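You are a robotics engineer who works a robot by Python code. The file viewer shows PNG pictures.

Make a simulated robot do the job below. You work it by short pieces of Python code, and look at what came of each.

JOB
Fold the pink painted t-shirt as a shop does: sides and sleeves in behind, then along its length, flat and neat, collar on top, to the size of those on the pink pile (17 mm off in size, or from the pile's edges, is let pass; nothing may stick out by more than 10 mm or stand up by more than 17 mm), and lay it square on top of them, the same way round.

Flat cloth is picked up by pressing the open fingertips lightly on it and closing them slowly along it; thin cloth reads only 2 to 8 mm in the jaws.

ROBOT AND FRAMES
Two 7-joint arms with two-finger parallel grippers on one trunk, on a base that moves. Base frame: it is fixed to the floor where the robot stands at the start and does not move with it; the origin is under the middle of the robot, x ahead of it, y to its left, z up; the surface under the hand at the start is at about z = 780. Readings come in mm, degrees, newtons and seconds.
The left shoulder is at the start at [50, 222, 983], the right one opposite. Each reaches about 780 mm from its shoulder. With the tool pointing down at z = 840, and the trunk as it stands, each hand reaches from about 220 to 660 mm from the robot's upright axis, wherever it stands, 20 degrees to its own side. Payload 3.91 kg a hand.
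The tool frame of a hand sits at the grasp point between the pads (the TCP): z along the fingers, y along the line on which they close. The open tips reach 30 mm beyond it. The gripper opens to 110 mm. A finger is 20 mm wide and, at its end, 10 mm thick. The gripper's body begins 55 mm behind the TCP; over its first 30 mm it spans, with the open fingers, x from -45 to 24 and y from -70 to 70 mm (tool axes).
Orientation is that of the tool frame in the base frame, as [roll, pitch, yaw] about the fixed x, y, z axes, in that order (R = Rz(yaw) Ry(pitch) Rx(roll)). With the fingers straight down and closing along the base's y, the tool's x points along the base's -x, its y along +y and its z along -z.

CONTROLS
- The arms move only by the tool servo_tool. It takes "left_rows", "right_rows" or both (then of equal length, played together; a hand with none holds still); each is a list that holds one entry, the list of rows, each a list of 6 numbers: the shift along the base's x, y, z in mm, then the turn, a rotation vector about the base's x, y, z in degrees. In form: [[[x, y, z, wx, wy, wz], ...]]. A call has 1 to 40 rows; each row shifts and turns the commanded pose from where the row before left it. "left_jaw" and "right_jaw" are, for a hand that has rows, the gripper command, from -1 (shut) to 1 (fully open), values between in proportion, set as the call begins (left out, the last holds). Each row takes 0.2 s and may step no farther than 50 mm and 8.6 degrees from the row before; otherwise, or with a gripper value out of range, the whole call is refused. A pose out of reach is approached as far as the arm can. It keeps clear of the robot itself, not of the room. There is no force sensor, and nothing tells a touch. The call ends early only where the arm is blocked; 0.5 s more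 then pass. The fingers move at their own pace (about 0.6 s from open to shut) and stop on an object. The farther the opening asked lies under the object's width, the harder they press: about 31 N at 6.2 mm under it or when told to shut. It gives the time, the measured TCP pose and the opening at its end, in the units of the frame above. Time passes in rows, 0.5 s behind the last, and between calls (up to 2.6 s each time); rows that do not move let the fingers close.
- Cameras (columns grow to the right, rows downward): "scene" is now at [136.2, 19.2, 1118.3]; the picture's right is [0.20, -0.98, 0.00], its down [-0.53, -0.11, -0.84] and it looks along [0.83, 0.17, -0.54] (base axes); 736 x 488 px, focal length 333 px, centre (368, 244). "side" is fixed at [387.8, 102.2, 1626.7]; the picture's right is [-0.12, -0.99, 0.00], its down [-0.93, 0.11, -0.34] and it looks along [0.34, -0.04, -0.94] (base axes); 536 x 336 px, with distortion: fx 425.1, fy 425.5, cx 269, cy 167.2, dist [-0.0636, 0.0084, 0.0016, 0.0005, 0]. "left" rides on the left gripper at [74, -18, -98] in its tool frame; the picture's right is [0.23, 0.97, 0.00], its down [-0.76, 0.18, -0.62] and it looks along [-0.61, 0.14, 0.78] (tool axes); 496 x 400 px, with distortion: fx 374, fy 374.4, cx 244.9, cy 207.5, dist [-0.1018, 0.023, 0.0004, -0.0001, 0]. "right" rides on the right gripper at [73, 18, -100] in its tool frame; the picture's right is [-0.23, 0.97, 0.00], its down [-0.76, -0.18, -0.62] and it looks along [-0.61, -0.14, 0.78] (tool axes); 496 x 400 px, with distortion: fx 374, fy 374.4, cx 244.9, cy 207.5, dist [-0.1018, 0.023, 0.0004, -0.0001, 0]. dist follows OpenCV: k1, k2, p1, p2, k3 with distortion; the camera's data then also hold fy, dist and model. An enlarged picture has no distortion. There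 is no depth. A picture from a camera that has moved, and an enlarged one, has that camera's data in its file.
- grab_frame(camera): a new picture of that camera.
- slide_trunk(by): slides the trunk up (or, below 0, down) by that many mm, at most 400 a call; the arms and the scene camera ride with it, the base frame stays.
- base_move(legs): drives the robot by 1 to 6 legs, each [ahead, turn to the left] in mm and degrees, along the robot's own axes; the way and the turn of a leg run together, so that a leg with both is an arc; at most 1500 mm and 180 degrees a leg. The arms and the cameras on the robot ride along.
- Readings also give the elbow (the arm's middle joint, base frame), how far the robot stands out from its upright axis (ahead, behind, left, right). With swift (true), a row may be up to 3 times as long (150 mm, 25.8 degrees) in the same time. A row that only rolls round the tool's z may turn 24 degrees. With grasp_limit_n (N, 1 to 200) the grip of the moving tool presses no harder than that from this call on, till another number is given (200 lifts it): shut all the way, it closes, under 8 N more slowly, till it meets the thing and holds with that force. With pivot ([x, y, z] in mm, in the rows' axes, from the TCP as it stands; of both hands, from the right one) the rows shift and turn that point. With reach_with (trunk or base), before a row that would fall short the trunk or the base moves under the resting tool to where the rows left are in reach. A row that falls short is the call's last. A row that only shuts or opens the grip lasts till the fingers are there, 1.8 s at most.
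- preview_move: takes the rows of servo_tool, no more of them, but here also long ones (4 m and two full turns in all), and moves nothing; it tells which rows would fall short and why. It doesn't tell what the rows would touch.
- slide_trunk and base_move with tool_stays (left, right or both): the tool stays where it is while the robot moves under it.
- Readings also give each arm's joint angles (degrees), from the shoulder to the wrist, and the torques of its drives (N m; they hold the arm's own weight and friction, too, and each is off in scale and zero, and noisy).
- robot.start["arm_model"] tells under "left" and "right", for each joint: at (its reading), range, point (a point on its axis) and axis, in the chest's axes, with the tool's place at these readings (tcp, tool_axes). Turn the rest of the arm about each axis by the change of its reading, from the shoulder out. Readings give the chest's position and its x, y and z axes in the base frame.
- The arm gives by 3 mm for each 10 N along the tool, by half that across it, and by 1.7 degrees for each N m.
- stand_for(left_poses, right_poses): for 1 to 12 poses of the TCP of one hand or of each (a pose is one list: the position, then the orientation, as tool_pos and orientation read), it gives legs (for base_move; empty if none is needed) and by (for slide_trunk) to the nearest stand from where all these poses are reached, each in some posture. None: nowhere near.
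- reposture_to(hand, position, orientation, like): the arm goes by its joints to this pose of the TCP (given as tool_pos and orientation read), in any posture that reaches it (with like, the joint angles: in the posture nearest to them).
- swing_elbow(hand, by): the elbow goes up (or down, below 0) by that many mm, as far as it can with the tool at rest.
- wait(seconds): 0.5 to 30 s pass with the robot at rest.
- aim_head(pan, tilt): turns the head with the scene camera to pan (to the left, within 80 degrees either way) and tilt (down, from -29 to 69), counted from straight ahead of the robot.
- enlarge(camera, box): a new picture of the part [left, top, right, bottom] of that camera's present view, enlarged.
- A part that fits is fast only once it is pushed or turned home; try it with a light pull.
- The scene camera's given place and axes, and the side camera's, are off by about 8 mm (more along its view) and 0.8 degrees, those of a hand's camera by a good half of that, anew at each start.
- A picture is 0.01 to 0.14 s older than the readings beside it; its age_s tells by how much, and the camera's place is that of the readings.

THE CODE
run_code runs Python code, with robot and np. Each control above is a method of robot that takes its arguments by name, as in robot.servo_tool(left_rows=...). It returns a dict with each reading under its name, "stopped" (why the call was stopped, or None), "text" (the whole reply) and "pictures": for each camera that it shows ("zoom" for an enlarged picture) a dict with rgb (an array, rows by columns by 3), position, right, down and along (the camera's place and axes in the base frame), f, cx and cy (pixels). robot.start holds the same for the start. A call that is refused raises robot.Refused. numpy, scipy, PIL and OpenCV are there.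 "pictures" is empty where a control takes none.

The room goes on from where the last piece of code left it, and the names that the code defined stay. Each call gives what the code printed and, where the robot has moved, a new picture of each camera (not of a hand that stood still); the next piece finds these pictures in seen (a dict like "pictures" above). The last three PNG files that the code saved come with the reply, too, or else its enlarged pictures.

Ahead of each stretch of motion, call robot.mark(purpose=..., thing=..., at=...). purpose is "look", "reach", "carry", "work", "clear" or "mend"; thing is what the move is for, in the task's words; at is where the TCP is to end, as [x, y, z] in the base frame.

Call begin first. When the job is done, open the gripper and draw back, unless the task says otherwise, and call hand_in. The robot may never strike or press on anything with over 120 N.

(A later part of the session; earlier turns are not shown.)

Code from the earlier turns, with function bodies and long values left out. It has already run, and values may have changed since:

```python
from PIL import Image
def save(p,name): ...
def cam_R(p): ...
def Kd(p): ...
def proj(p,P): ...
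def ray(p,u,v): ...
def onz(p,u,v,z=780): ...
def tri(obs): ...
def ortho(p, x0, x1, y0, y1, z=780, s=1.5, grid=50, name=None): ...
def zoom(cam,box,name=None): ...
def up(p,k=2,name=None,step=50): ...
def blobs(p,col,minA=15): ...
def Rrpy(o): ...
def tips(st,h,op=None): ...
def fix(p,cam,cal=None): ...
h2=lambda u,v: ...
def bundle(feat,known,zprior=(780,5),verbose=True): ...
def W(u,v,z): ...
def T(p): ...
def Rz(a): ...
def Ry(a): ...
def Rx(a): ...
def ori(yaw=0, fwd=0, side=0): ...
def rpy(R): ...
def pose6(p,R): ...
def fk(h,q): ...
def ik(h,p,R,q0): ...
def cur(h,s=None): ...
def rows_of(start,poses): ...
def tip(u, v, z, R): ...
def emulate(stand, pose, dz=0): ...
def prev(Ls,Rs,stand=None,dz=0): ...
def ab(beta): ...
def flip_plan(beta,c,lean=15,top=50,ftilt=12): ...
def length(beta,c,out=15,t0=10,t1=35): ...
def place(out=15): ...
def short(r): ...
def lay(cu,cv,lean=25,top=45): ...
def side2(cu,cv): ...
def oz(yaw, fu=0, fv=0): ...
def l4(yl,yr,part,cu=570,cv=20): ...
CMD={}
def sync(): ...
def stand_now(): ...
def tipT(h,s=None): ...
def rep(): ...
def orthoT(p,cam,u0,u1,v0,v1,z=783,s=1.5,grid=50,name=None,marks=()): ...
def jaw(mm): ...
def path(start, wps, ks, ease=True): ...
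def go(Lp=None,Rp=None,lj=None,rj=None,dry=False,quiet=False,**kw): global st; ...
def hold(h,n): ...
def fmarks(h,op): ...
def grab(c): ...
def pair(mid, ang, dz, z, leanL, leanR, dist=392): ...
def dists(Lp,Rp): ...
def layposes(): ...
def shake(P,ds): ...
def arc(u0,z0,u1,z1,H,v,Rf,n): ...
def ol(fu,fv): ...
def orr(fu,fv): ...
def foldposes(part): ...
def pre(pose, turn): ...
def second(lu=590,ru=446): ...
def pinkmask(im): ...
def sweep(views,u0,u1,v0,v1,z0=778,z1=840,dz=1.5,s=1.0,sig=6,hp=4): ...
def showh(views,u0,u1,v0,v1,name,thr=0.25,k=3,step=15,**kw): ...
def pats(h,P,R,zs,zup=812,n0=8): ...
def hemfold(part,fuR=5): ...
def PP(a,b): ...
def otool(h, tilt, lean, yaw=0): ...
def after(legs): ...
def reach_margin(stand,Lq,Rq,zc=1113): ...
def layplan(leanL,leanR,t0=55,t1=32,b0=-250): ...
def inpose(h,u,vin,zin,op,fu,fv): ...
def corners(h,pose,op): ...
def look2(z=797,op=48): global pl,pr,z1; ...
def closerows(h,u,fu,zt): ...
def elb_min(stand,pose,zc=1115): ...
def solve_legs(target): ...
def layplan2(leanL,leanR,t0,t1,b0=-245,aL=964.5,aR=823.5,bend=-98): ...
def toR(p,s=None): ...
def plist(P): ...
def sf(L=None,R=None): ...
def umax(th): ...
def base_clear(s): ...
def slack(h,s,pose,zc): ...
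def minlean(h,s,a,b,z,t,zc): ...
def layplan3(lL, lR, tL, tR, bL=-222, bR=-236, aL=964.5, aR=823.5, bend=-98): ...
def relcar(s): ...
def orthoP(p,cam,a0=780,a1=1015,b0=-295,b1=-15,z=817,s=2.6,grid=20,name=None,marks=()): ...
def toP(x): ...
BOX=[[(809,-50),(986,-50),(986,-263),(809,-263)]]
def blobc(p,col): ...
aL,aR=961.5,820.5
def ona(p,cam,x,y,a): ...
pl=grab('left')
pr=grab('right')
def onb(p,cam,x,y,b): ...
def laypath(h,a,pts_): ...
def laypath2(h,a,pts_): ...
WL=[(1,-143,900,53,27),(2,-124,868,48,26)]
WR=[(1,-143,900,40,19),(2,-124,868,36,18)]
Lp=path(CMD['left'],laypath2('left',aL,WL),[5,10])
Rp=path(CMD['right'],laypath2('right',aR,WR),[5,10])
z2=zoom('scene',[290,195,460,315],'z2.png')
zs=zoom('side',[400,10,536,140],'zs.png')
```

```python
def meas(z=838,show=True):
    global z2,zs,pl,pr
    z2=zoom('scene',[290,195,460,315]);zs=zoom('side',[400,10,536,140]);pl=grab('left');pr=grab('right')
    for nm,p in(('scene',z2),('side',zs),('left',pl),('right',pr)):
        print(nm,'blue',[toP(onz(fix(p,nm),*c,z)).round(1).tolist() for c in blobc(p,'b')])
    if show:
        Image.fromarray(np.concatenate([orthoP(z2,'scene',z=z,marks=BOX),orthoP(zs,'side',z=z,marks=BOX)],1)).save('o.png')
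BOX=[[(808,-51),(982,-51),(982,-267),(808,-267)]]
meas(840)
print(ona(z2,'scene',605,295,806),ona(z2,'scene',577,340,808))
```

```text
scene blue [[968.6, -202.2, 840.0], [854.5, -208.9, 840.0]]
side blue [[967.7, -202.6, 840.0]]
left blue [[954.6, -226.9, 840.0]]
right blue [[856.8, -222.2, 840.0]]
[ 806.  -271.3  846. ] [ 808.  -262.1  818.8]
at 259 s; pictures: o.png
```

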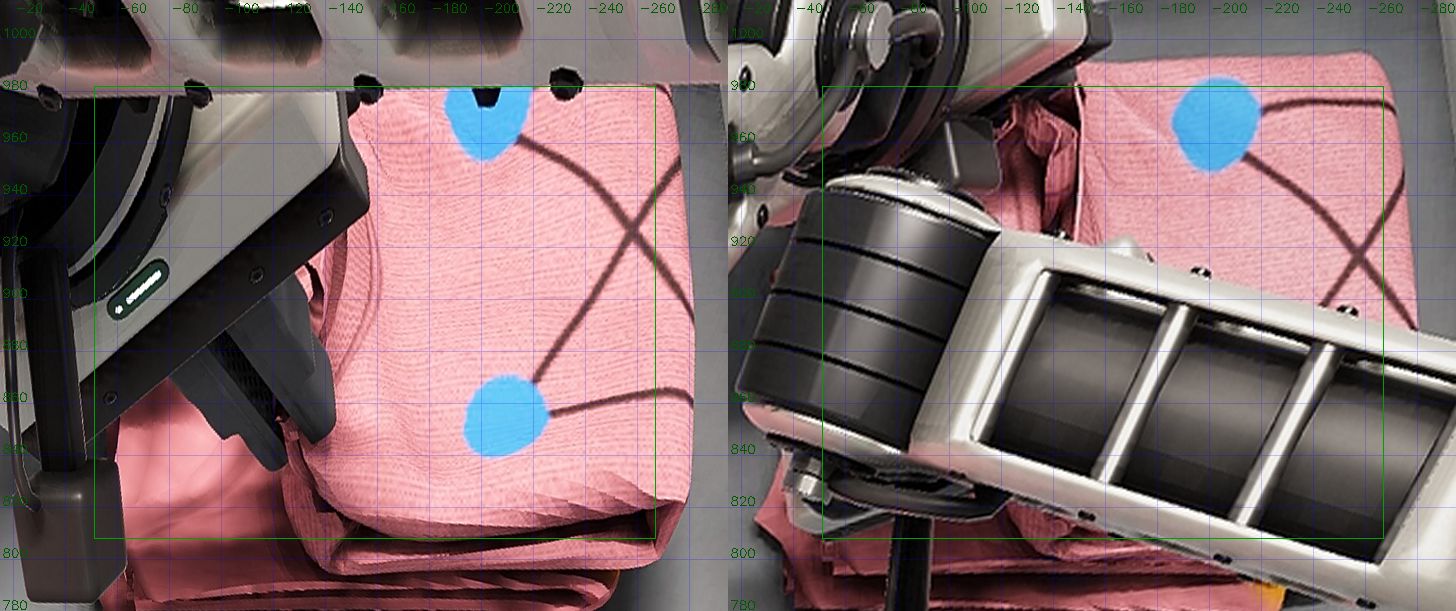

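```python
WL=[(0,-160,925,58,28),(-2,-205,972,70,30),(-3,-240,1003,78,33)]
WR=[(0,-160,925,48,21),(-2,-205,972,60,24),(-3,-240,1003,69,27)]
Lp=path(CMD['left'],laypath2('left',aL,WL),[6,11,17]);Rp=path(CMD['right'],laypath2('right',aR,WR),[6,11,17])
print([elb_min(stand_now(),p)[0] for p in Rp][::2])
WL2=[(-3,-240,985,78,33),(-3,-200,973,76,30),(-1,-160,945,70,28),(1,-125,898,60,27),(2,-108,845,50,26)]
WR2=[(-3,-240,985,69,27),(-3,-200,973,67,26),(-1,-160,945,60,25),(1,-125,898,50,24),(2,-108,845,42,23)]
print(short(prev(Lp+laypath2('left',aL,WL2),Rp+laypath2('right',aR,WR2))))
```

```text
[-304, -307, -313, -324, -340, -355, -367, -376, -380]
OK
at 259 s; pictures: scene, side
```

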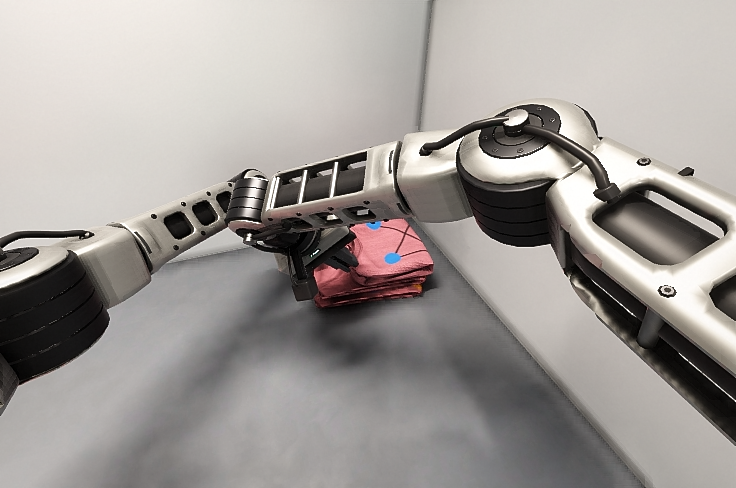

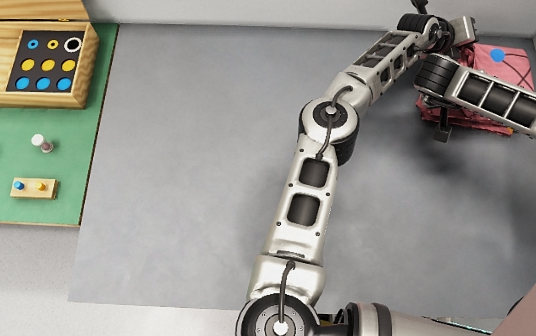

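```python
WL=[(-1,-160,925,58,28),(-4,-205,972,70,30),(-7,-240,1003,78,33)]
WR=[(-1,-160,925,48,21),(-4,-205,972,60,24),(-7,-240,1003,69,27)]
Lp=path(CMD['left'],laypath2('left',aL,WL),[5,10,15]);Rp=path(CMD['right'],laypath2('right',aR,WR),[5,10,15])
robot.mark(purpose='mend',thing='folded pink t-shirt, its fold having shifted',at=Rp[-1][0].round().tolist())
go(Lp,Rp)
z2=zoom('scene',[330,165,490,305],'z2.png')
```

```text
t 262.6 stopped None stand [257.6 -53.1 -12. ] chest z 1113.9
left tip [ 918.4 -354.4 1003.1] err [0.4 0.1 0.2] open 6.2 q [76.7, -5.1, -72.3, 35.2, -60.1, 16.4, 29.2] elbow [ 624.   49. 1052.]
right tip [ 777.8 -338.1 1003.7] err [-0.3 -0.7  0.6] open 5.3 q [114.5, -0.2, -132.2, 83.2, -112.2, 101.7, -128.2] elbow [ 532. -323. 1225.]
at 263 s; pictures: scene, right, left, side, z2.png
```

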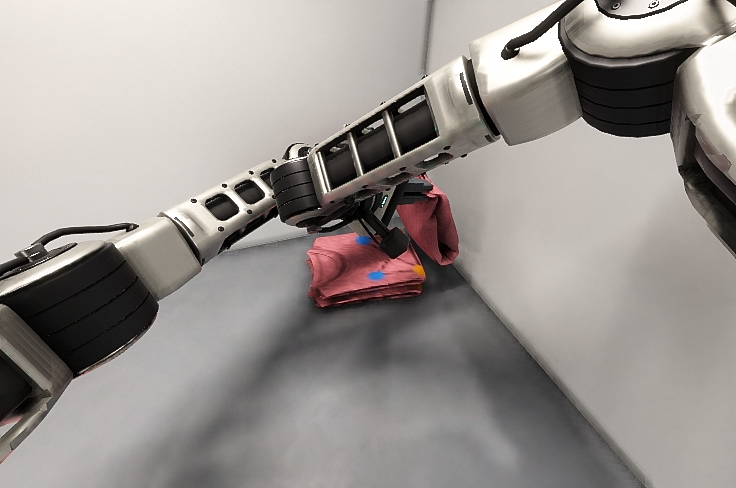

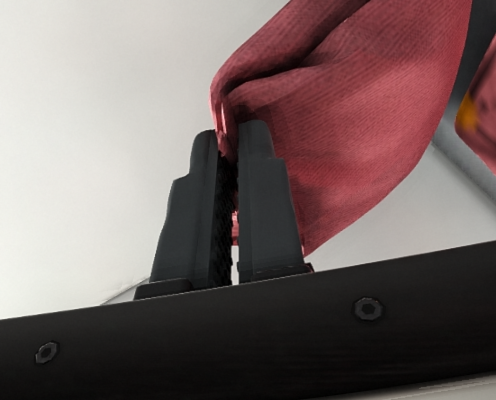

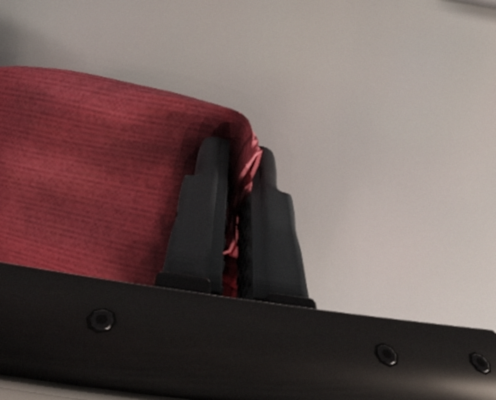

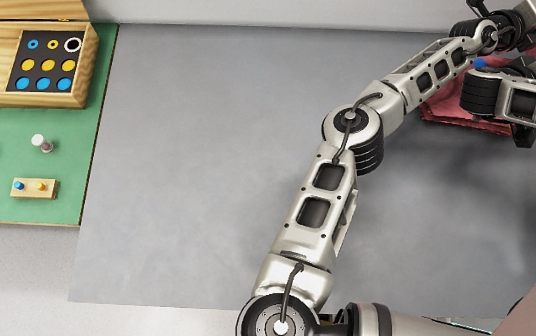

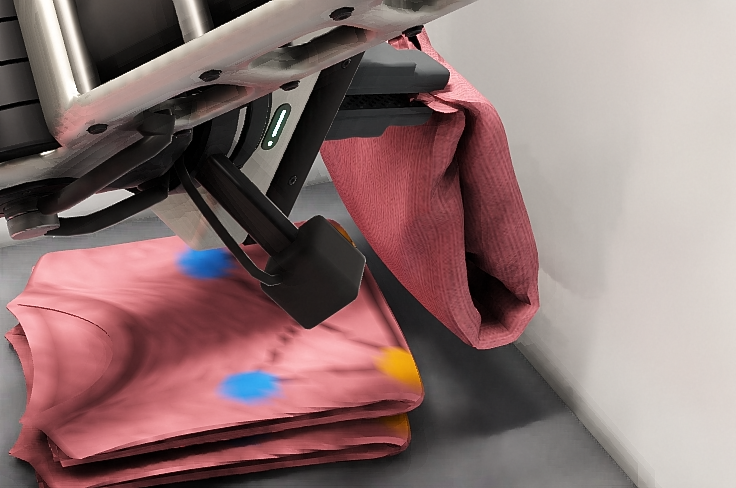

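```python
z2=zoom('scene',[370,165,490,295],'z2.png')
print(z2['rgb'].shape)
pl=grab('left')
for xy in [(5,67),(60,70),(140,85),(220,100)]: print('L',xy,onb(pl,'left',*xy,-265))
```

```text
(488, 736, 3)
L (5, 67) [ 980.4 -265.   876.8]
L (60, 70) [ 982.6 -265.   907.7]
L (140, 85) [ 981.  -265.   949.9]
L (220, 100) [ 979.9 -265.   989.1]
at 263 s; pictures: z2.png
```

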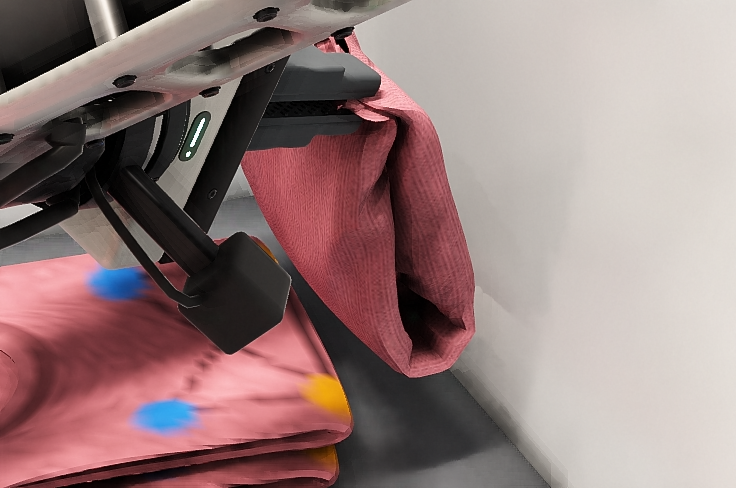

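```python
for a in (803,):
    H=np.array([ona(z2,'scene',*q,a)[1:] for q in [(362,118),(372,150),(365,200),(372,270),(385,330),(410,376),(448,369),(474,332)]])
    C=np.array([ona(z2,'scene',*q,a)[1:] for q in [(380,88),(420,108),(440,150),(465,235),(475,290),(474,332)]])
    print(H,np.cumsum(np.linalg.norm(np.diff(H,axis=0),axis=1)).round());print(C,np.cumsum(np.linalg.norm(np.diff(C,axis=0),axis=1)).round())
```

```text
[[-242.   997.1]
 [-248.3  981.4]
 [-248.3  957. ]
 [-256.3  919.2]
 [-267.4  883.1]
 [-284.4  851.8]
 [-303.9  852.5]
 [-313.5  873.6]] [ 17.  41.  80. 118. 153. 173. 196.]
[[-248.  1009.8]
 [-266.7  998.6]
 [-279.   977.4]
 [-298.5  931.5]
 [-309.2  899.2]
 [-313.5  873.6]] [ 22.  46.  96. 130. 156.]
at 263 s; pictures: none, as the robot has not moved
```

```python
pr=grab('right')
for xy in [(470,5),(462,50),(450,100),(433,148)]: print('R',xy,toP(onz(fix(pr,'right'),*xy,853)).round(1))
for xy in [(410,376),(350,325),(300,275),(272,232)]: print('S',xy,toP(onz(fix(z2,'scene'),*xy,853)).round(1))
for tl,ll,tr,lr in [(72,28,66,26),(72,28,60,24),(66,27,56,24),(72,30,66,32),(72,30,72,36),(60,27,52,24)]:
    WL2=[(-7,-216,985,78,31),(-7,-205,968,78,30),(-5,-165,946,76,29),(-2,-132,912,74,ll),(-1,-112,872,tl,ll),(-1,-80,862,tl,ll)]
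    WR2=[(-7,-216,985,70,27),(-7,-205,968,70,27),(-5,-165,946,69,27),(-2,-132,912,(tr+69)/2,lr),(-1,-112,872,tr,lr),(-1,-80,862,tr,lr)]
    print(tl,ll,tr,lr,short(prev(laypath2('left',aL,WL2),laypath2('right',aR,WR2))))
```

```text
R (470, 5) [ 844.3 -270.3  853. ]
R (462, 50) [ 871.7 -264.6  853. ]
R (450, 100) [ 911.4 -258.6  853. ]
R (433, 148) [ 967.  -254.8  853. ]
S (410, 376) [ 801.7 -283.7  853. ]
S (350, 325) [ 844.7 -269.8  853. ]
S (300, 275) [ 890.2 -259.3  853. ]
S (272, 232) [ 931.6 -257.4  853. ]
72 28 66 26 right hand would fall short: row 6 (row 6: joint 2, 5 at its end (1 is at the shoulder); short by 13.0 mm and 0.0 degrees
72 28 60 24 right hand would fall short: row 6 (row 6: joint 2 at its end (1 is at the shoulder); short by 9.0 mm and 0.0 degrees
66 27 56 24 OK
72 30 66 32 OK
72 30 72 36 OK
60 27 52 24 OK
at 263 s; pictures: scene, side
```

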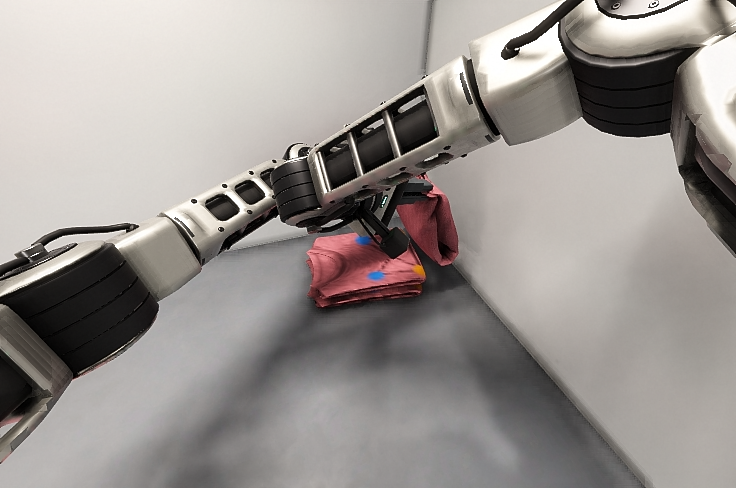

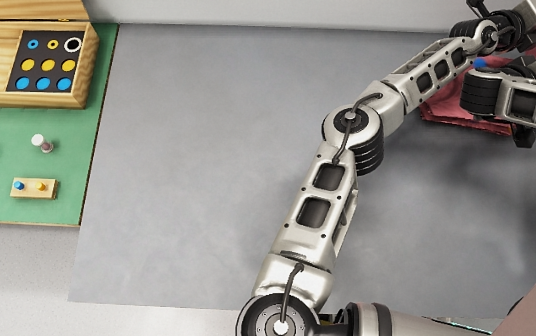

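```python
WL=[(-6,-236,990,78,32),(-6,-231,972,78,31)]
WR=[(-6,-224,990,70,27),(-6,-218,972,70,27)]
Lp=path(CMD['left'],laypath2('left',aL,WL),[5,10]);Rp=path(CMD['right'],laypath2('right',aR,WR),[5,10])
robot.mark(purpose='carry',thing='folded pink t-shirt onto the pink pile',at=Rp[-1][0].round().tolist())
go(Lp,Rp)
z2=zoom('scene',[360,180,470,305],'z2.png')
```

```text
t 265.6 stopped None stand [257.6 -53.1 -12. ] chest z 1113.9
left tip [ 920.  -345.   971.1] err [-0.2  0.7 -0.7] open 6.2 q [72.1, -6.2, -64.3, 31.1, -57.3, 21.2, 16.2] elbow [ 618.   46. 1032.]
right tip [ 781.4 -315.6  972.3] err [-0.5 -0.   0.3] open 5.3 q [109.4, -5.0, -133.2, 78.4, -112.6, 102.3, -126.2] elbow [ 544. -300. 1199.]
at 266 s; pictures: scene, right, left, side, z2.png
```

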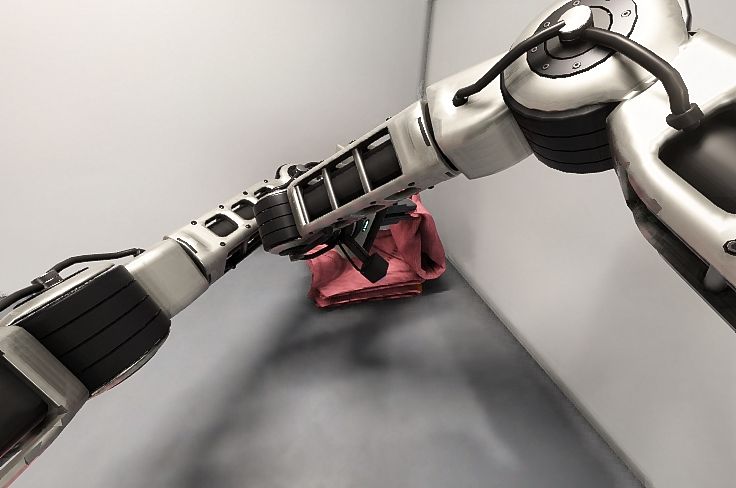

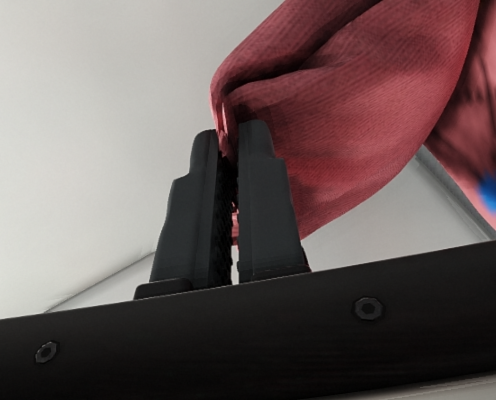

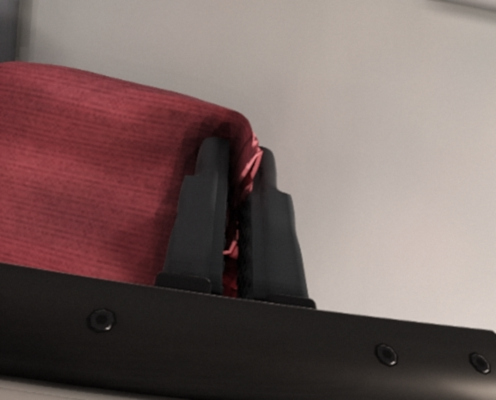

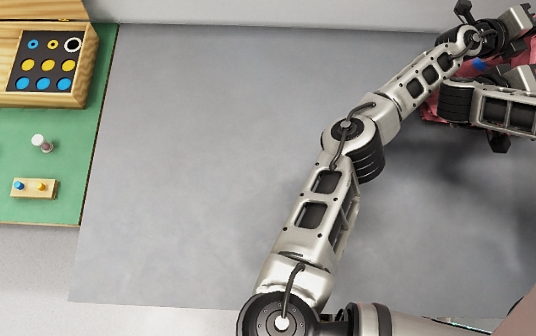

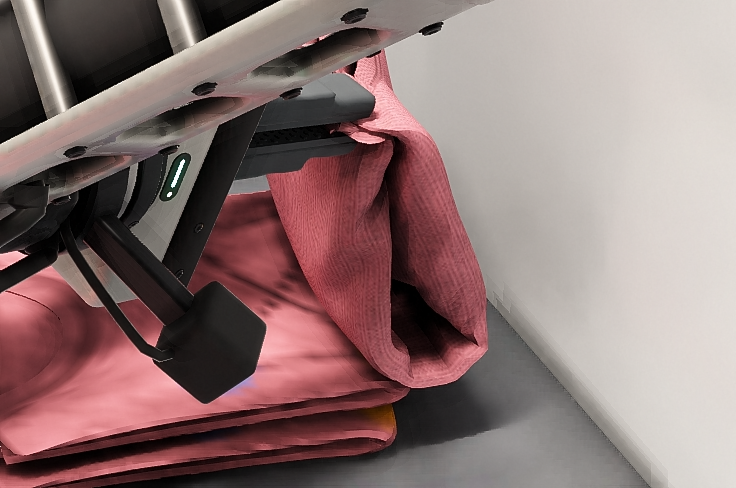

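```python
WL=[(-5,-176,952,77,29),(-3,-142,922,75,28)]
WR=[(-5,-172,951,70,27),(-3,-141,922,69,28)]
Lp=path(CMD['left'],laypath2('left',aL,WL),[7,13]);Rp=path(CMD['right'],laypath2('right',aR,WR),[7,13])
robot.mark(purpose='carry',thing='folded pink t-shirt onto the pink pile',at=Rp[-1][0].round().tolist())
go(Lp,Rp)
z2=zoom('scene',[330,195,470,305],'z2.png');zs=zoom('side',[440,10,536,140],'zs.png')
```

```text
t 268.7 stopped None stand [257.6 -53.1 -12. ] chest z 1114.5
left tip [ 934.3 -258.2  921.3] err [ 0.4 -0.4 -0.7] open 6.2 q [65.8, 6.3, -61.1, 39.0, -55.1, 30.1, 9.1] elbow [ 624.  111. 1001.]
right tip [ 794.1 -239.1  922.1] err [-0.2  0.5  0.2] open 5.3 q [97.0, -17.0, -130.4, 60.7, -116.1, 104.7, -128.3] elbow [ 553. -240. 1136.]
at 269 s; pictures: scene, right, left, side, z2.png, zs.png
```

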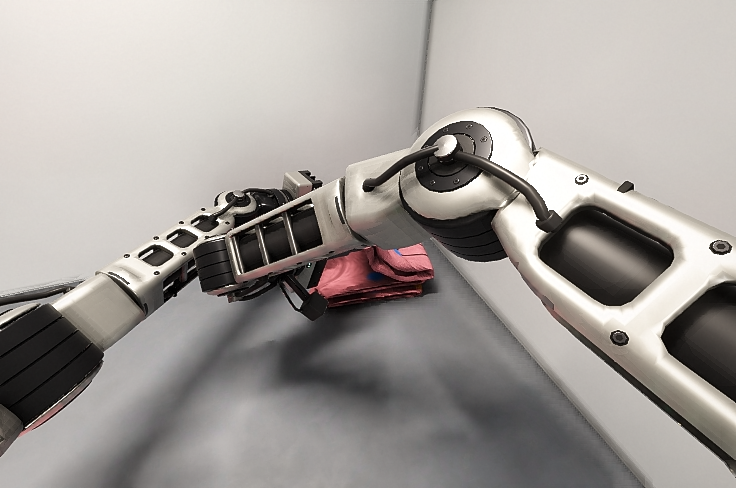

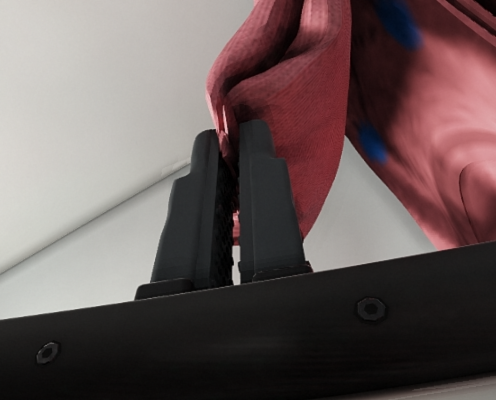

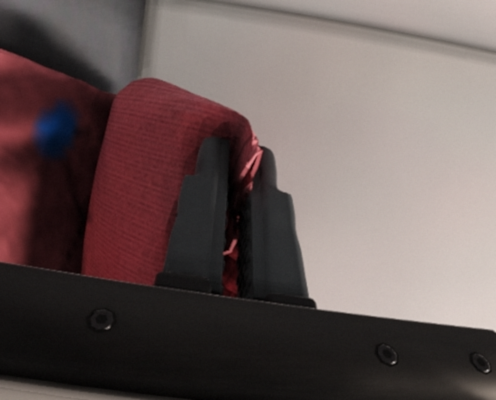

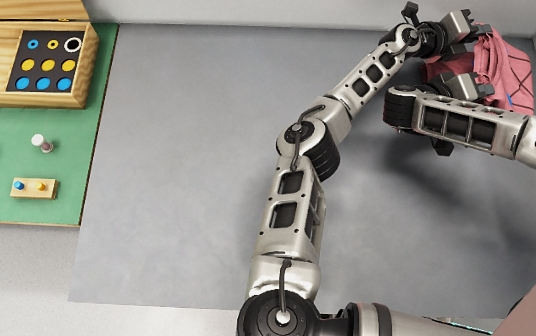

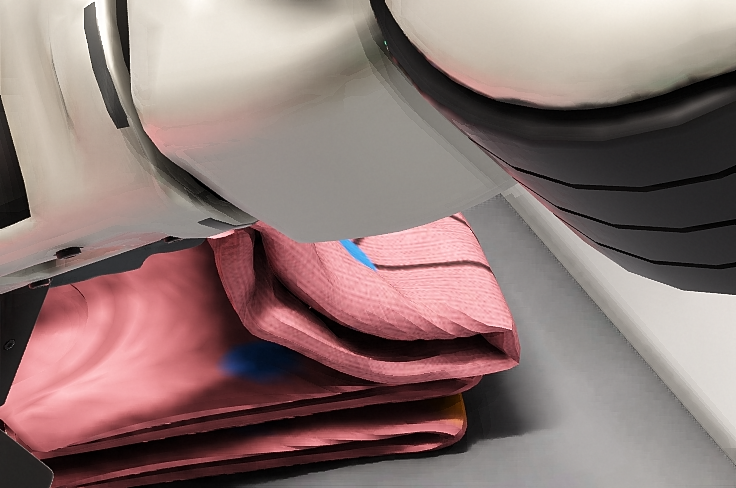

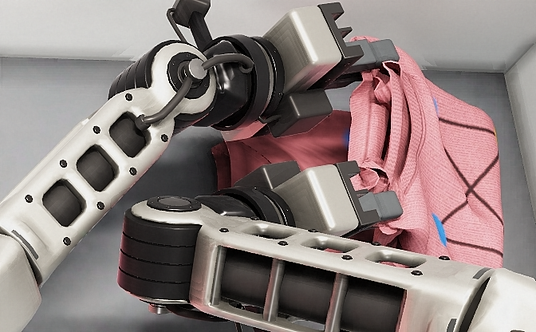

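```python
for a in (803,):
    H=np.array([ona(z2,'scene',*q,a)[1:] for q in [(245,235),(248,275),(252,328),(310,358),(380,381),(460,375),(520,362),(512,325)]])
    C=np.array([ona(z2,'scene',*q,a)[1:] for q in [(262,228),(290,280),(340,322),(400,336),(460,334),(512,325)]])
    print(H,np.cumsum(np.linalg.norm(np.diff(H,axis=0),axis=1)).round());print(C,np.cumsum(np.linalg.norm(np.diff(C,axis=0),axis=1)).round())
print('side: near dot',ona(zs,'side',440,230,839),'cross',ona(zs,'side',471,190,897),'nose',[toP(onz(fix(zs,'side'),*q,843)).round() for q in [(490,115),(499,160),(503,250)]])
print('scene: near dot',ona(z2,'scene',358,255,839), 'pile nose',ona(z2,'scene',480,380,808))
X,e=tri([(fix(zs,'side'),440,230),(fix(z2,'scene'),356,252)]);print(toP(X),e)
zs2=zoom('side',[486,25,536,120],'zs.png')
```

```text
[[-156.2  913.9]
 [-157.7  894.8]
 [-159.7  868.1]
 [-183.5  847.5]
 [-213.8  828.6]
 [-248.6  824.6]
 [-274.7  826.4]
 [-268.3  848.1]] [ 19.  46.  77. 113. 148. 174. 197.]
[[-162.6  916. ]
 [-174.   889.3]
 [-194.9  864.2]
 [-220.4  851.8]
 [-246.1  847.7]
 [-268.3  848.1]] [ 29.  62.  90. 116. 138.]
side: near dot [ 839.  -208.7  869.8] cross [ 897.  -248.3  847. ] nose [array([ 979., -270.,  843.]), array([ 934., -276.,  843.]), array([ 846., -275.,  843.])]
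scene: near dot [ 839.  -213.3  866. ] pile nose [ 808.  -260.4  814.5]
[ 844.11089396 -213.56739286  862.70762364] [0.9041538045924934, 0.904153804592358]
at 269 s; pictures: zs.png
```

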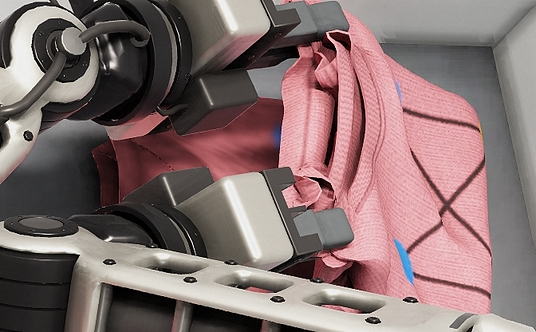

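```python
def body_pts(h,pose):
    p,R=pose;sy=-1 if h=='left' else 1
    B=[(x,y,z) for x in np.linspace(-47,24,4) for y in np.linspace(-70,70,8) for z in(-55,-85)]
    Cm=[(x,sy*18+y,z) for x in(60,105) for y in(-25,25) for z in(-85,-130)]
    return np.array([toP(p+R@np.array(q)) for q in B+Cm])
def body_clear(h,pose,top=838):
    P=body_pts(h,pose)
    d=np.linalg.norm(np.maximum(np.stack([np.maximum(803-P[:,0],P[:,0]-987),np.maximum(-272-P[:,1],P[:,1]+48),P[:,2]-top],1),0),axis=1)
    Pt=np.array([PP(a,b) for a,b,z in P])
    return 'pile %.0f table %.0f back %.0f right %.0f'%(d.min(),P[:,2].min()-780,1031-Pt[:,0].max(),Pt[:,1].min()+457)
for tl,tr,z in[(70,62,848),(62,56,848),(55,50,846),(50,45,845)]:
    l=laypath2('left',aL,[(-2,-120,z,tl,27)])[0];r=laypath2('right',aR,[(-2,-120,z,tr,25)])[0]
    print(tl,tr,body_clear('left',l,820),'|',body_clear('right',r,820))
```

```text
70 62 pile 0 table 21 back 33 right 258 | pile 35 table 38 back 212 right 271
62 56 pile 9 table 32 back 34 right 246 | pile 39 table 47 back 212 right 261
55 50 pile 13 table 40 back 34 right 235 | pile 44 table 55 back 212 right 251
50 45 pile 16 table 46 back 35 right 227 | pile 48 table 63 back 212 right 243
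at 269 s; pictures: none, as the robot has not moved
```

```python
WL=[(-2,-133,885,65,28),(-1,-121,846,55,27)]
WR=[(-2,-133,885,59,26),(-1,-121,846,50,24)]
Lp=path(CMD['left'],laypath2('left',aL,WL),[5,10]);Rp=path(CMD['right'],laypath2('right',aR,WR),[5,10])
robot.mark(purpose='carry',thing='folded pink t-shirt onto the pink pile',at=Rp[-1][0].round().tolist())
go(Lp,Rp)
meas(843)
```

```text
t 271.3 stopped None stand [257.6 -53.1 -12. ] chest z 1114.5
left tip [ 938.  -236.9  846.5] err [-0.6  0.3  0.6] open 6.2 q [70.1, 4.4, -76.0, 32.1, -65.1, 31.5, 17.3] elbow [ 628.   99. 1018.]
right tip [ 797.9 -219.2  846.7] err [-0.8  0.7  0.7] open 5.3 q [90.0, -15.0, -124.7, 54.9, -113.5, 94.4, -122.0] elbow [ 555. -248. 1103.]
scene blue []
side blue [[954.0, -192.4, 843.0], [841.7, -199.4, 843.0]]
left blue [[945.2, -215.3, 843.0]]
right blue [[863.4, -225.6, 843.0]]
at 271 s; pictures: scene, right, left, side, o.png
```

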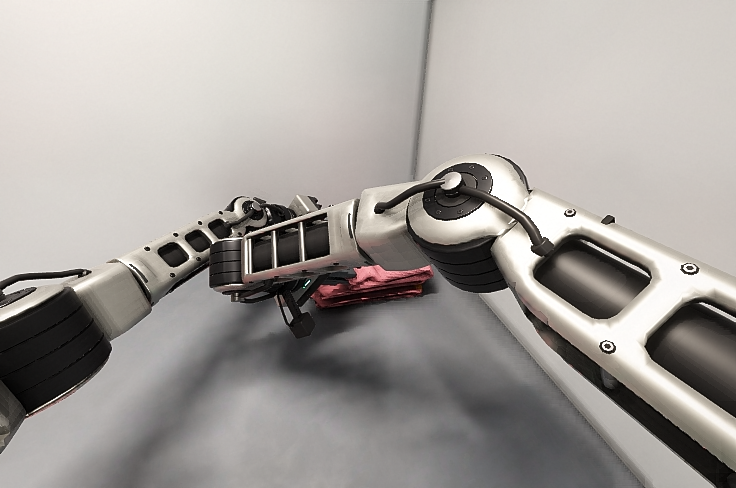

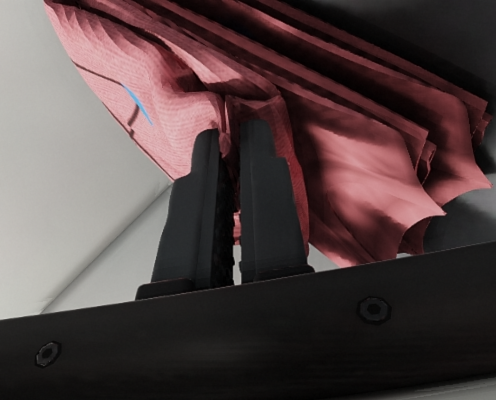

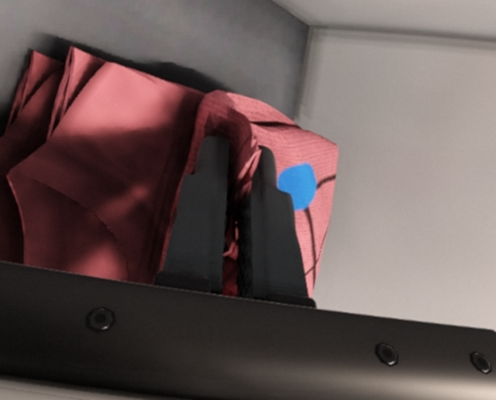

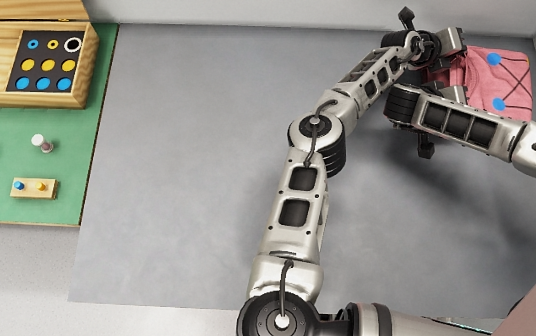

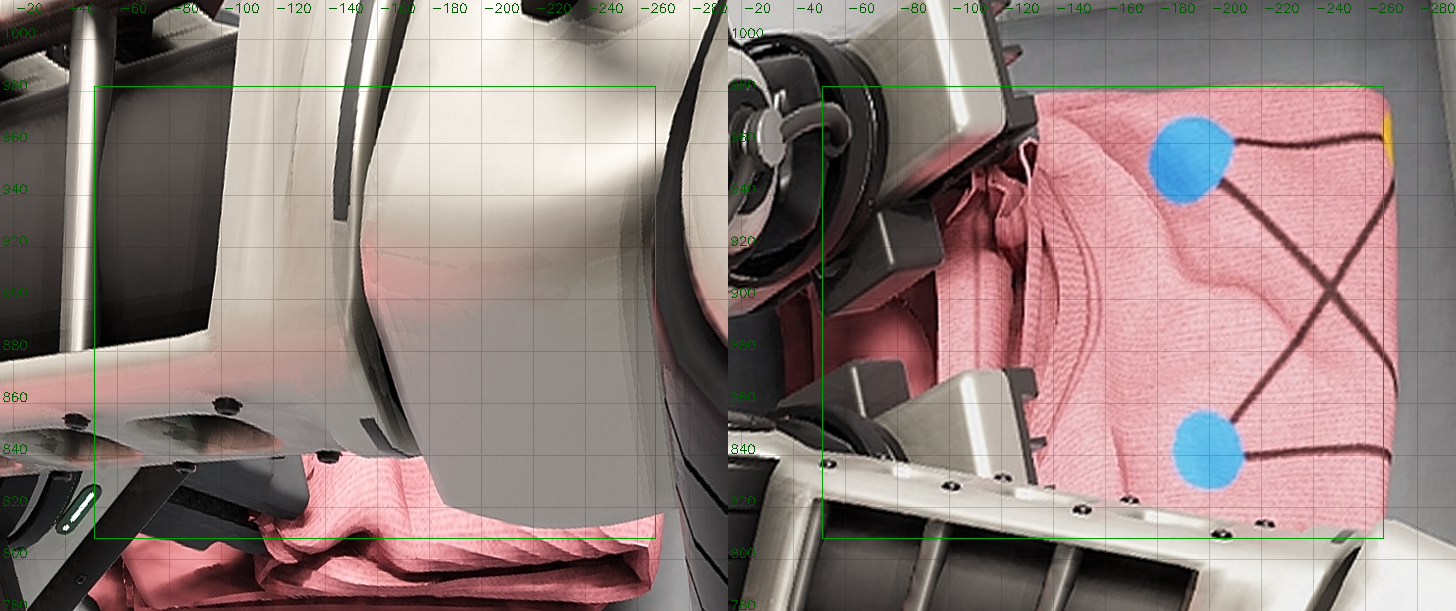

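```python
WL=[(1,-109,845,53,27)]
WR=[(1,-109,845,48,24)]
Lp=path(CMD['left'],laypath2('left',aL,WL),[6]);Rp=path(CMD['right'],laypath2('right',aR,WR),[6])
robot.mark(purpose='carry',thing='folded pink t-shirt onto the pink pile',at=Rp[-1][0].round().tolist())
go(Lp,Rp)
meas(843)
```

```text
t 273.1 stopped None stand [257.6 -53.1 -12. ] chest z 1114.5
left tip [ 942.2 -225.3  845.3] err [0.2 0.2 0.3] open 6.2 q [70.9, 5.6, -77.2, 32.6, -66.0, 32.6, 18.1] elbow [ 630.  104. 1021.]
right tip [ 801.8 -207.9  845.3] err [-0.4  0.4  0.2] open 5.3 q [89.5, -16.3, -123.9, 52.6, -113.2, 93.4, -122.4] elbow [ 555. -242. 1101.]
scene blue []
side blue [[957.0, -186.2, 843.0], [845.1, -195.2, 843.0]]
left blue [[948.2, -205.3, 843.0]]
right blue [[879.2, -228.1, 843.0]]
at 273 s; pictures: scene, right, left, side, o.png
```

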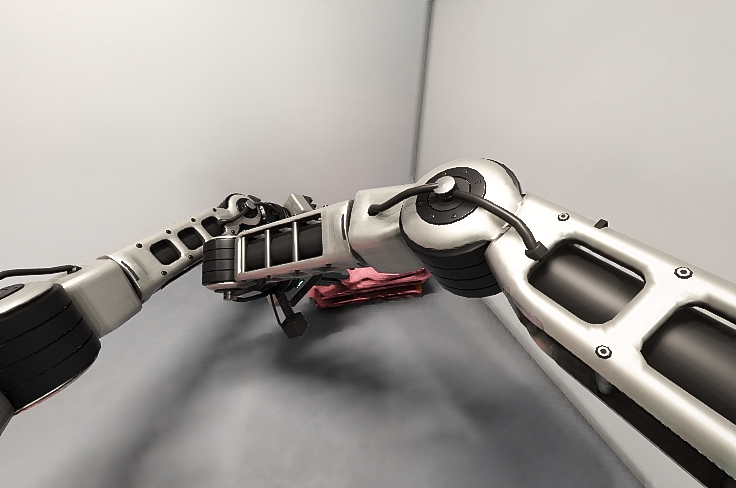

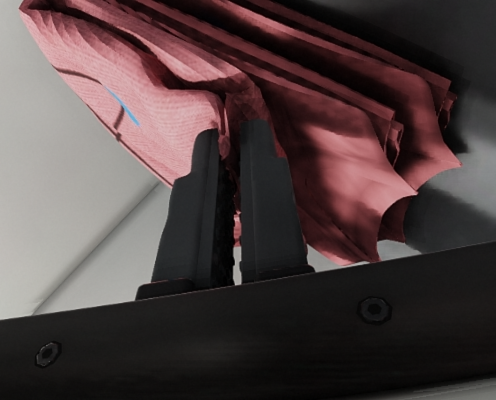

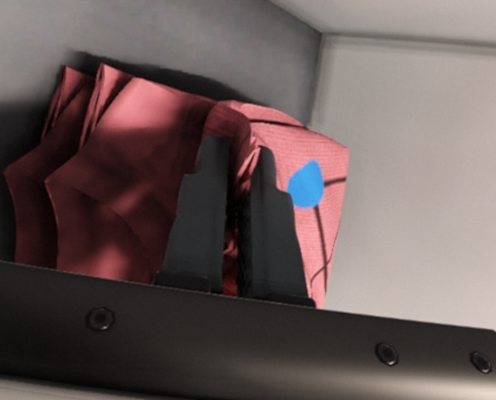

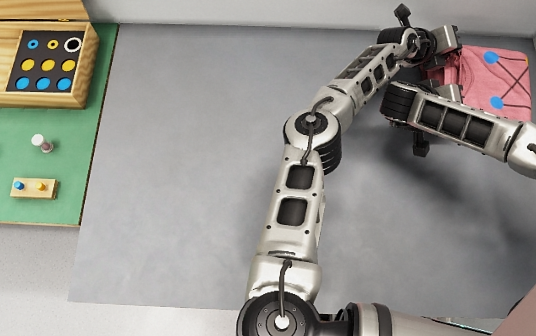

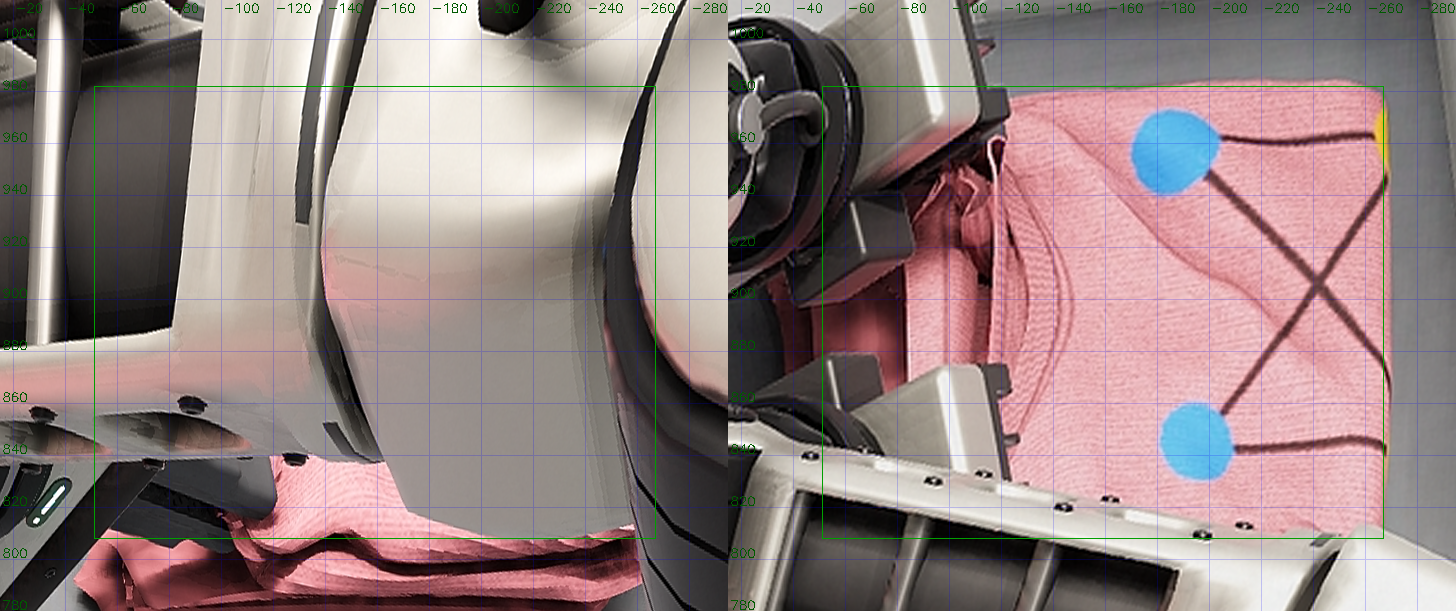

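```python
WL=[(1,-99,843,53,27)]
WR=[(1,-96,843,48,24)]
Lp=path(CMD['left'],laypath2('left',aL,WL),[6]);Rp=path(CMD['right'],laypath2('right',aR,WR),[6])
robot.mark(purpose='work',thing='collar half of the pink t-shirt',at=Rp[-1][0].round().tolist())
go(Lp,Rp)
meas(843)
```

```text
t 274.6 stopped None stand [257.6 -53.1 -12. ] chest z 1113.4
left tip [ 943.2 -215.7  843.2] err [ 0.1 -0.1  0.2] open 6.2 q [70.5, 7.4, -77.1, 34.5, -66.0, 32.6, 18.2] elbow [ 632.  114. 1018.]
right tip [ 803.5 -194.9  843.3] err [-0.3  0.6  0.2] open 5.3 q [87.2, -18.4, -121.6, 48.6, -115.7, 94.7, -124.1] elbow [ 552. -231. 1090.]
scene blue []
side blue [[956.7, -177.2, 843.0], [844.9, -185.1, 843.0]]
left blue [[948.4, -194.5, 843.0]]
right blue [[880.8, -224.8, 843.0]]
at 275 s; pictures: scene, right, left, side, o.png
```

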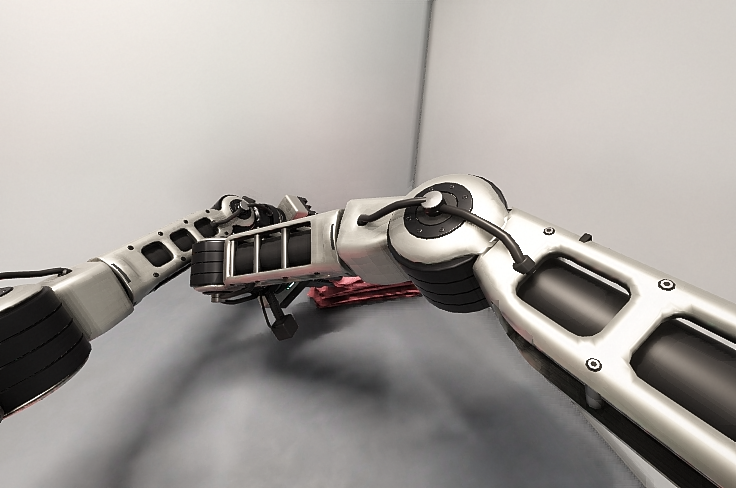

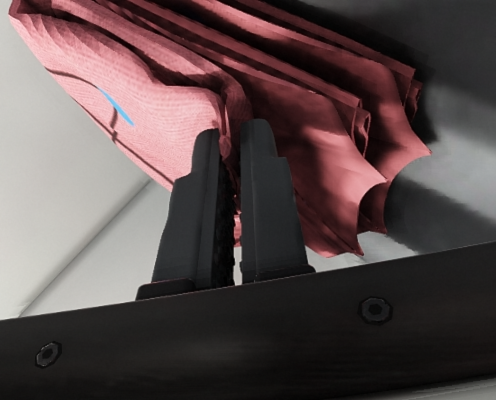

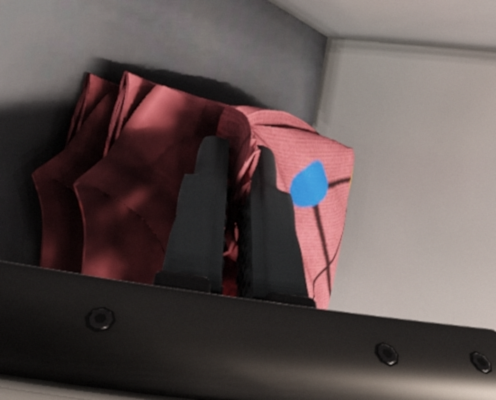

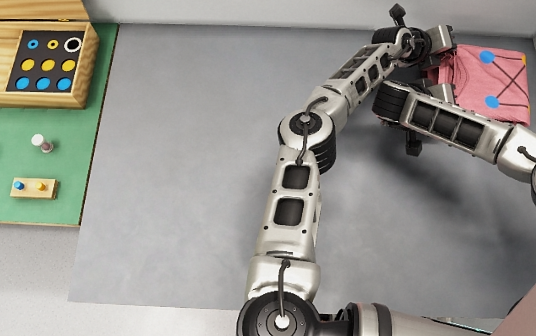

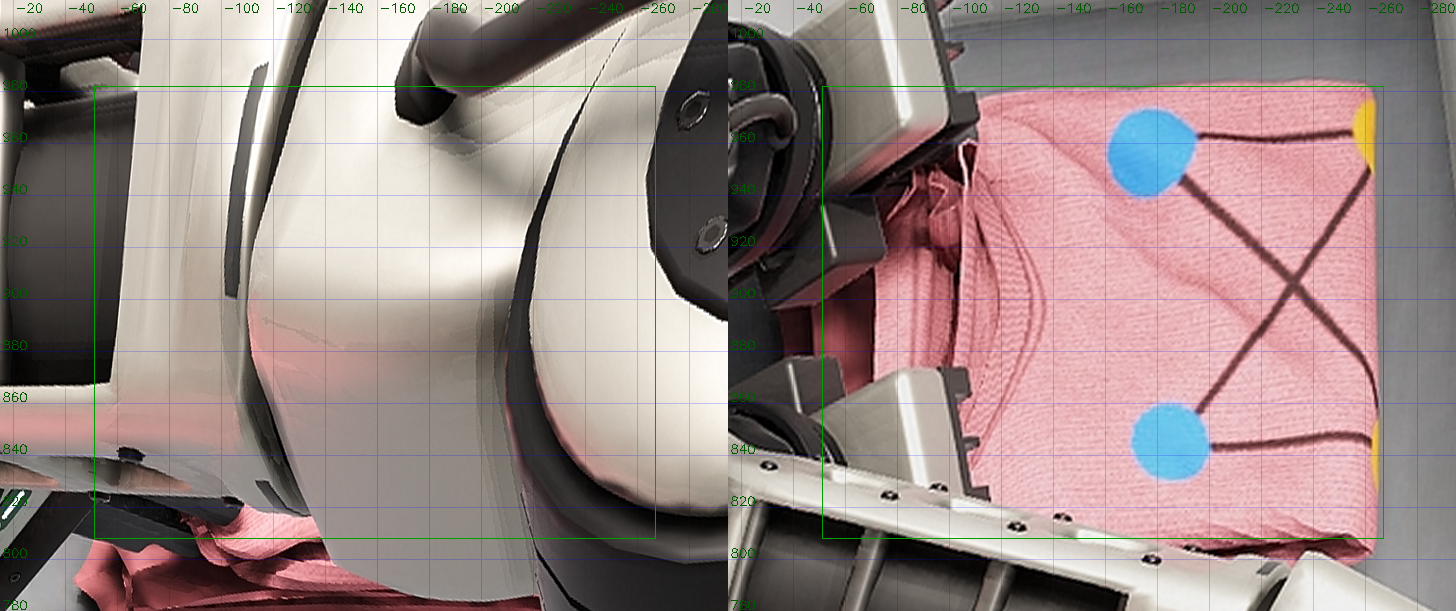

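```python
WL=[(1,-98,841,53,27)]
WR=[(1,-89,841,47,25)]
Lp=path(CMD['left'],laypath2('left',aL,WL),[4]);Rp=path(CMD['right'],laypath2('right',aR,WR),[4])
robot.mark(purpose='work',thing='collar half of the pink t-shirt',at=Rp[-1][0].round().tolist())
go(Lp,Rp)
meas(843)
```

```text
t 275.6 stopped None stand [257.6 -53.1 -12. ] chest z 1113.4
left tip [ 942.9 -213.9  841.1] err [-0.3  0.7  0.1] open 6.2 q [70.3, 7.7, -77.1, 34.8, -66.0, 32.5, 18.1] elbow [ 632.  115. 1017.]
right tip [ 803.7 -188.   842. ] err [-0.8  0.5  1. ] open 5.3 q [87.3, -18.5, -121.1, 49.3, -115.8, 94.0, -123.2] elbow [ 552. -230. 1090.]
scene blue []
side blue [[955.7, -174.4, 843.0], [843.0, -179.0, 843.0]]
left blue [[947.6, -189.5, 843.0]]
right blue [[872.9, -215.9, 843.0]]
at 276 s; pictures: scene, right, side, o.png
```

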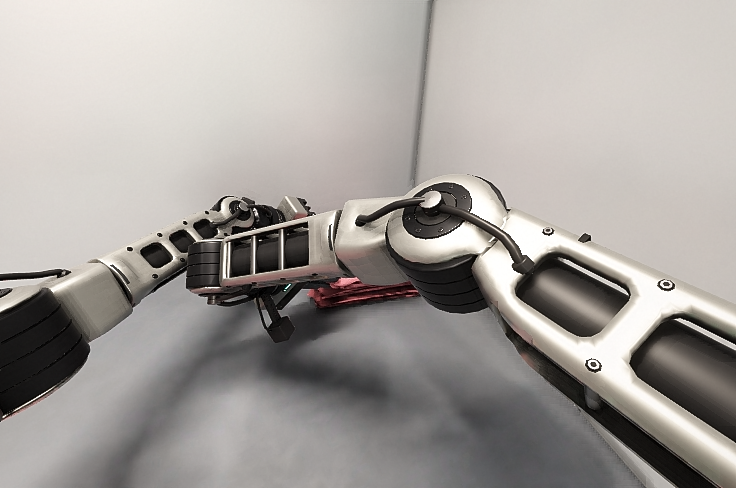

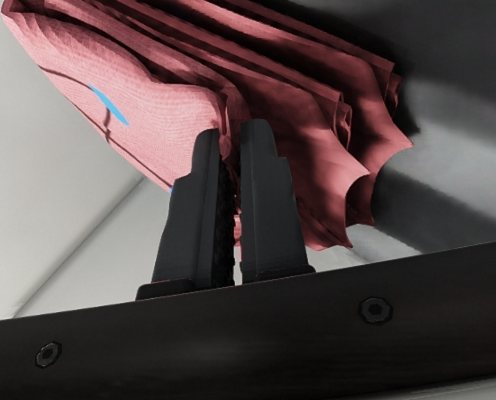

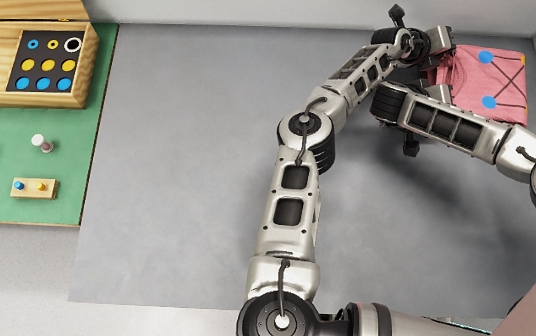

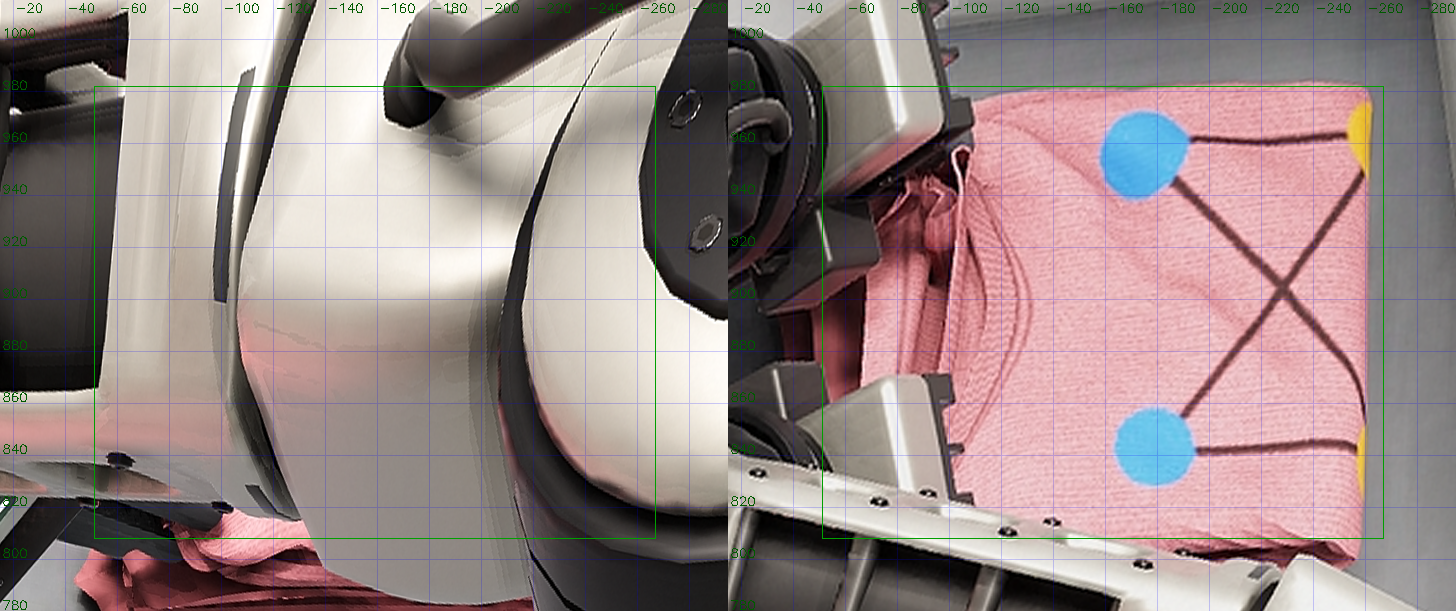

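```python
WL=[(1,-102,847,53,27),(1,-68,850,50,27),(1,-30,875,42,27)]
WR=[(1,-93,847,47,25),(1,-62,850,40,26),(1,-30,875,26,26)]
Lp=path(CMD['left'],laypath2('left',aL,WL),[3,9,14]);Rp=path(CMD['right'],laypath2('right',aR,WR),[3,9,14])
print(body_clear('left',Lp[8],820),body_clear('right',Rp[8],820))
robot.mark(purpose='clear',thing='folded pink t-shirt on the pile',at=Rp[-1][0].round().tolist())
if go(Lp,Rp,lj=32,rj=32): meas(840)
```

```text
pile 63 table 54 back 25 right 281 pile 93 table 79 back 204 right 292
t 278.9 stopped None stand [257.6 -53.1 -12. ] chest z 1113.8
left tip [ 952.  -146.5  875.6] err [0.3 0.5 0.6] open 32.2 q [79.4, 19.4, -88.0, 49.6, -75.2, 37.1, 34.2] elbow [ 645.  173. 1062.]
right tip [ 811.7 -128.9  875.7] err [-0.1  1.   0.7] open 32.2 q [92.0, -13.2, -107.3, 57.5, -113.2, 87.8, -117.2] elbow [ 556. -255. 1118.]
scene blue [[847.1, -185.2, 840.0]]
side blue [[955.7, -180.3, 840.0]]
left blue [[946.6, -194.8, 840.0]]
right blue [[851.5, -203.2, 840.0], [966.1, -191.5, 840.0]]
at 279 s; pictures: scene, right, left, side, o.png
```

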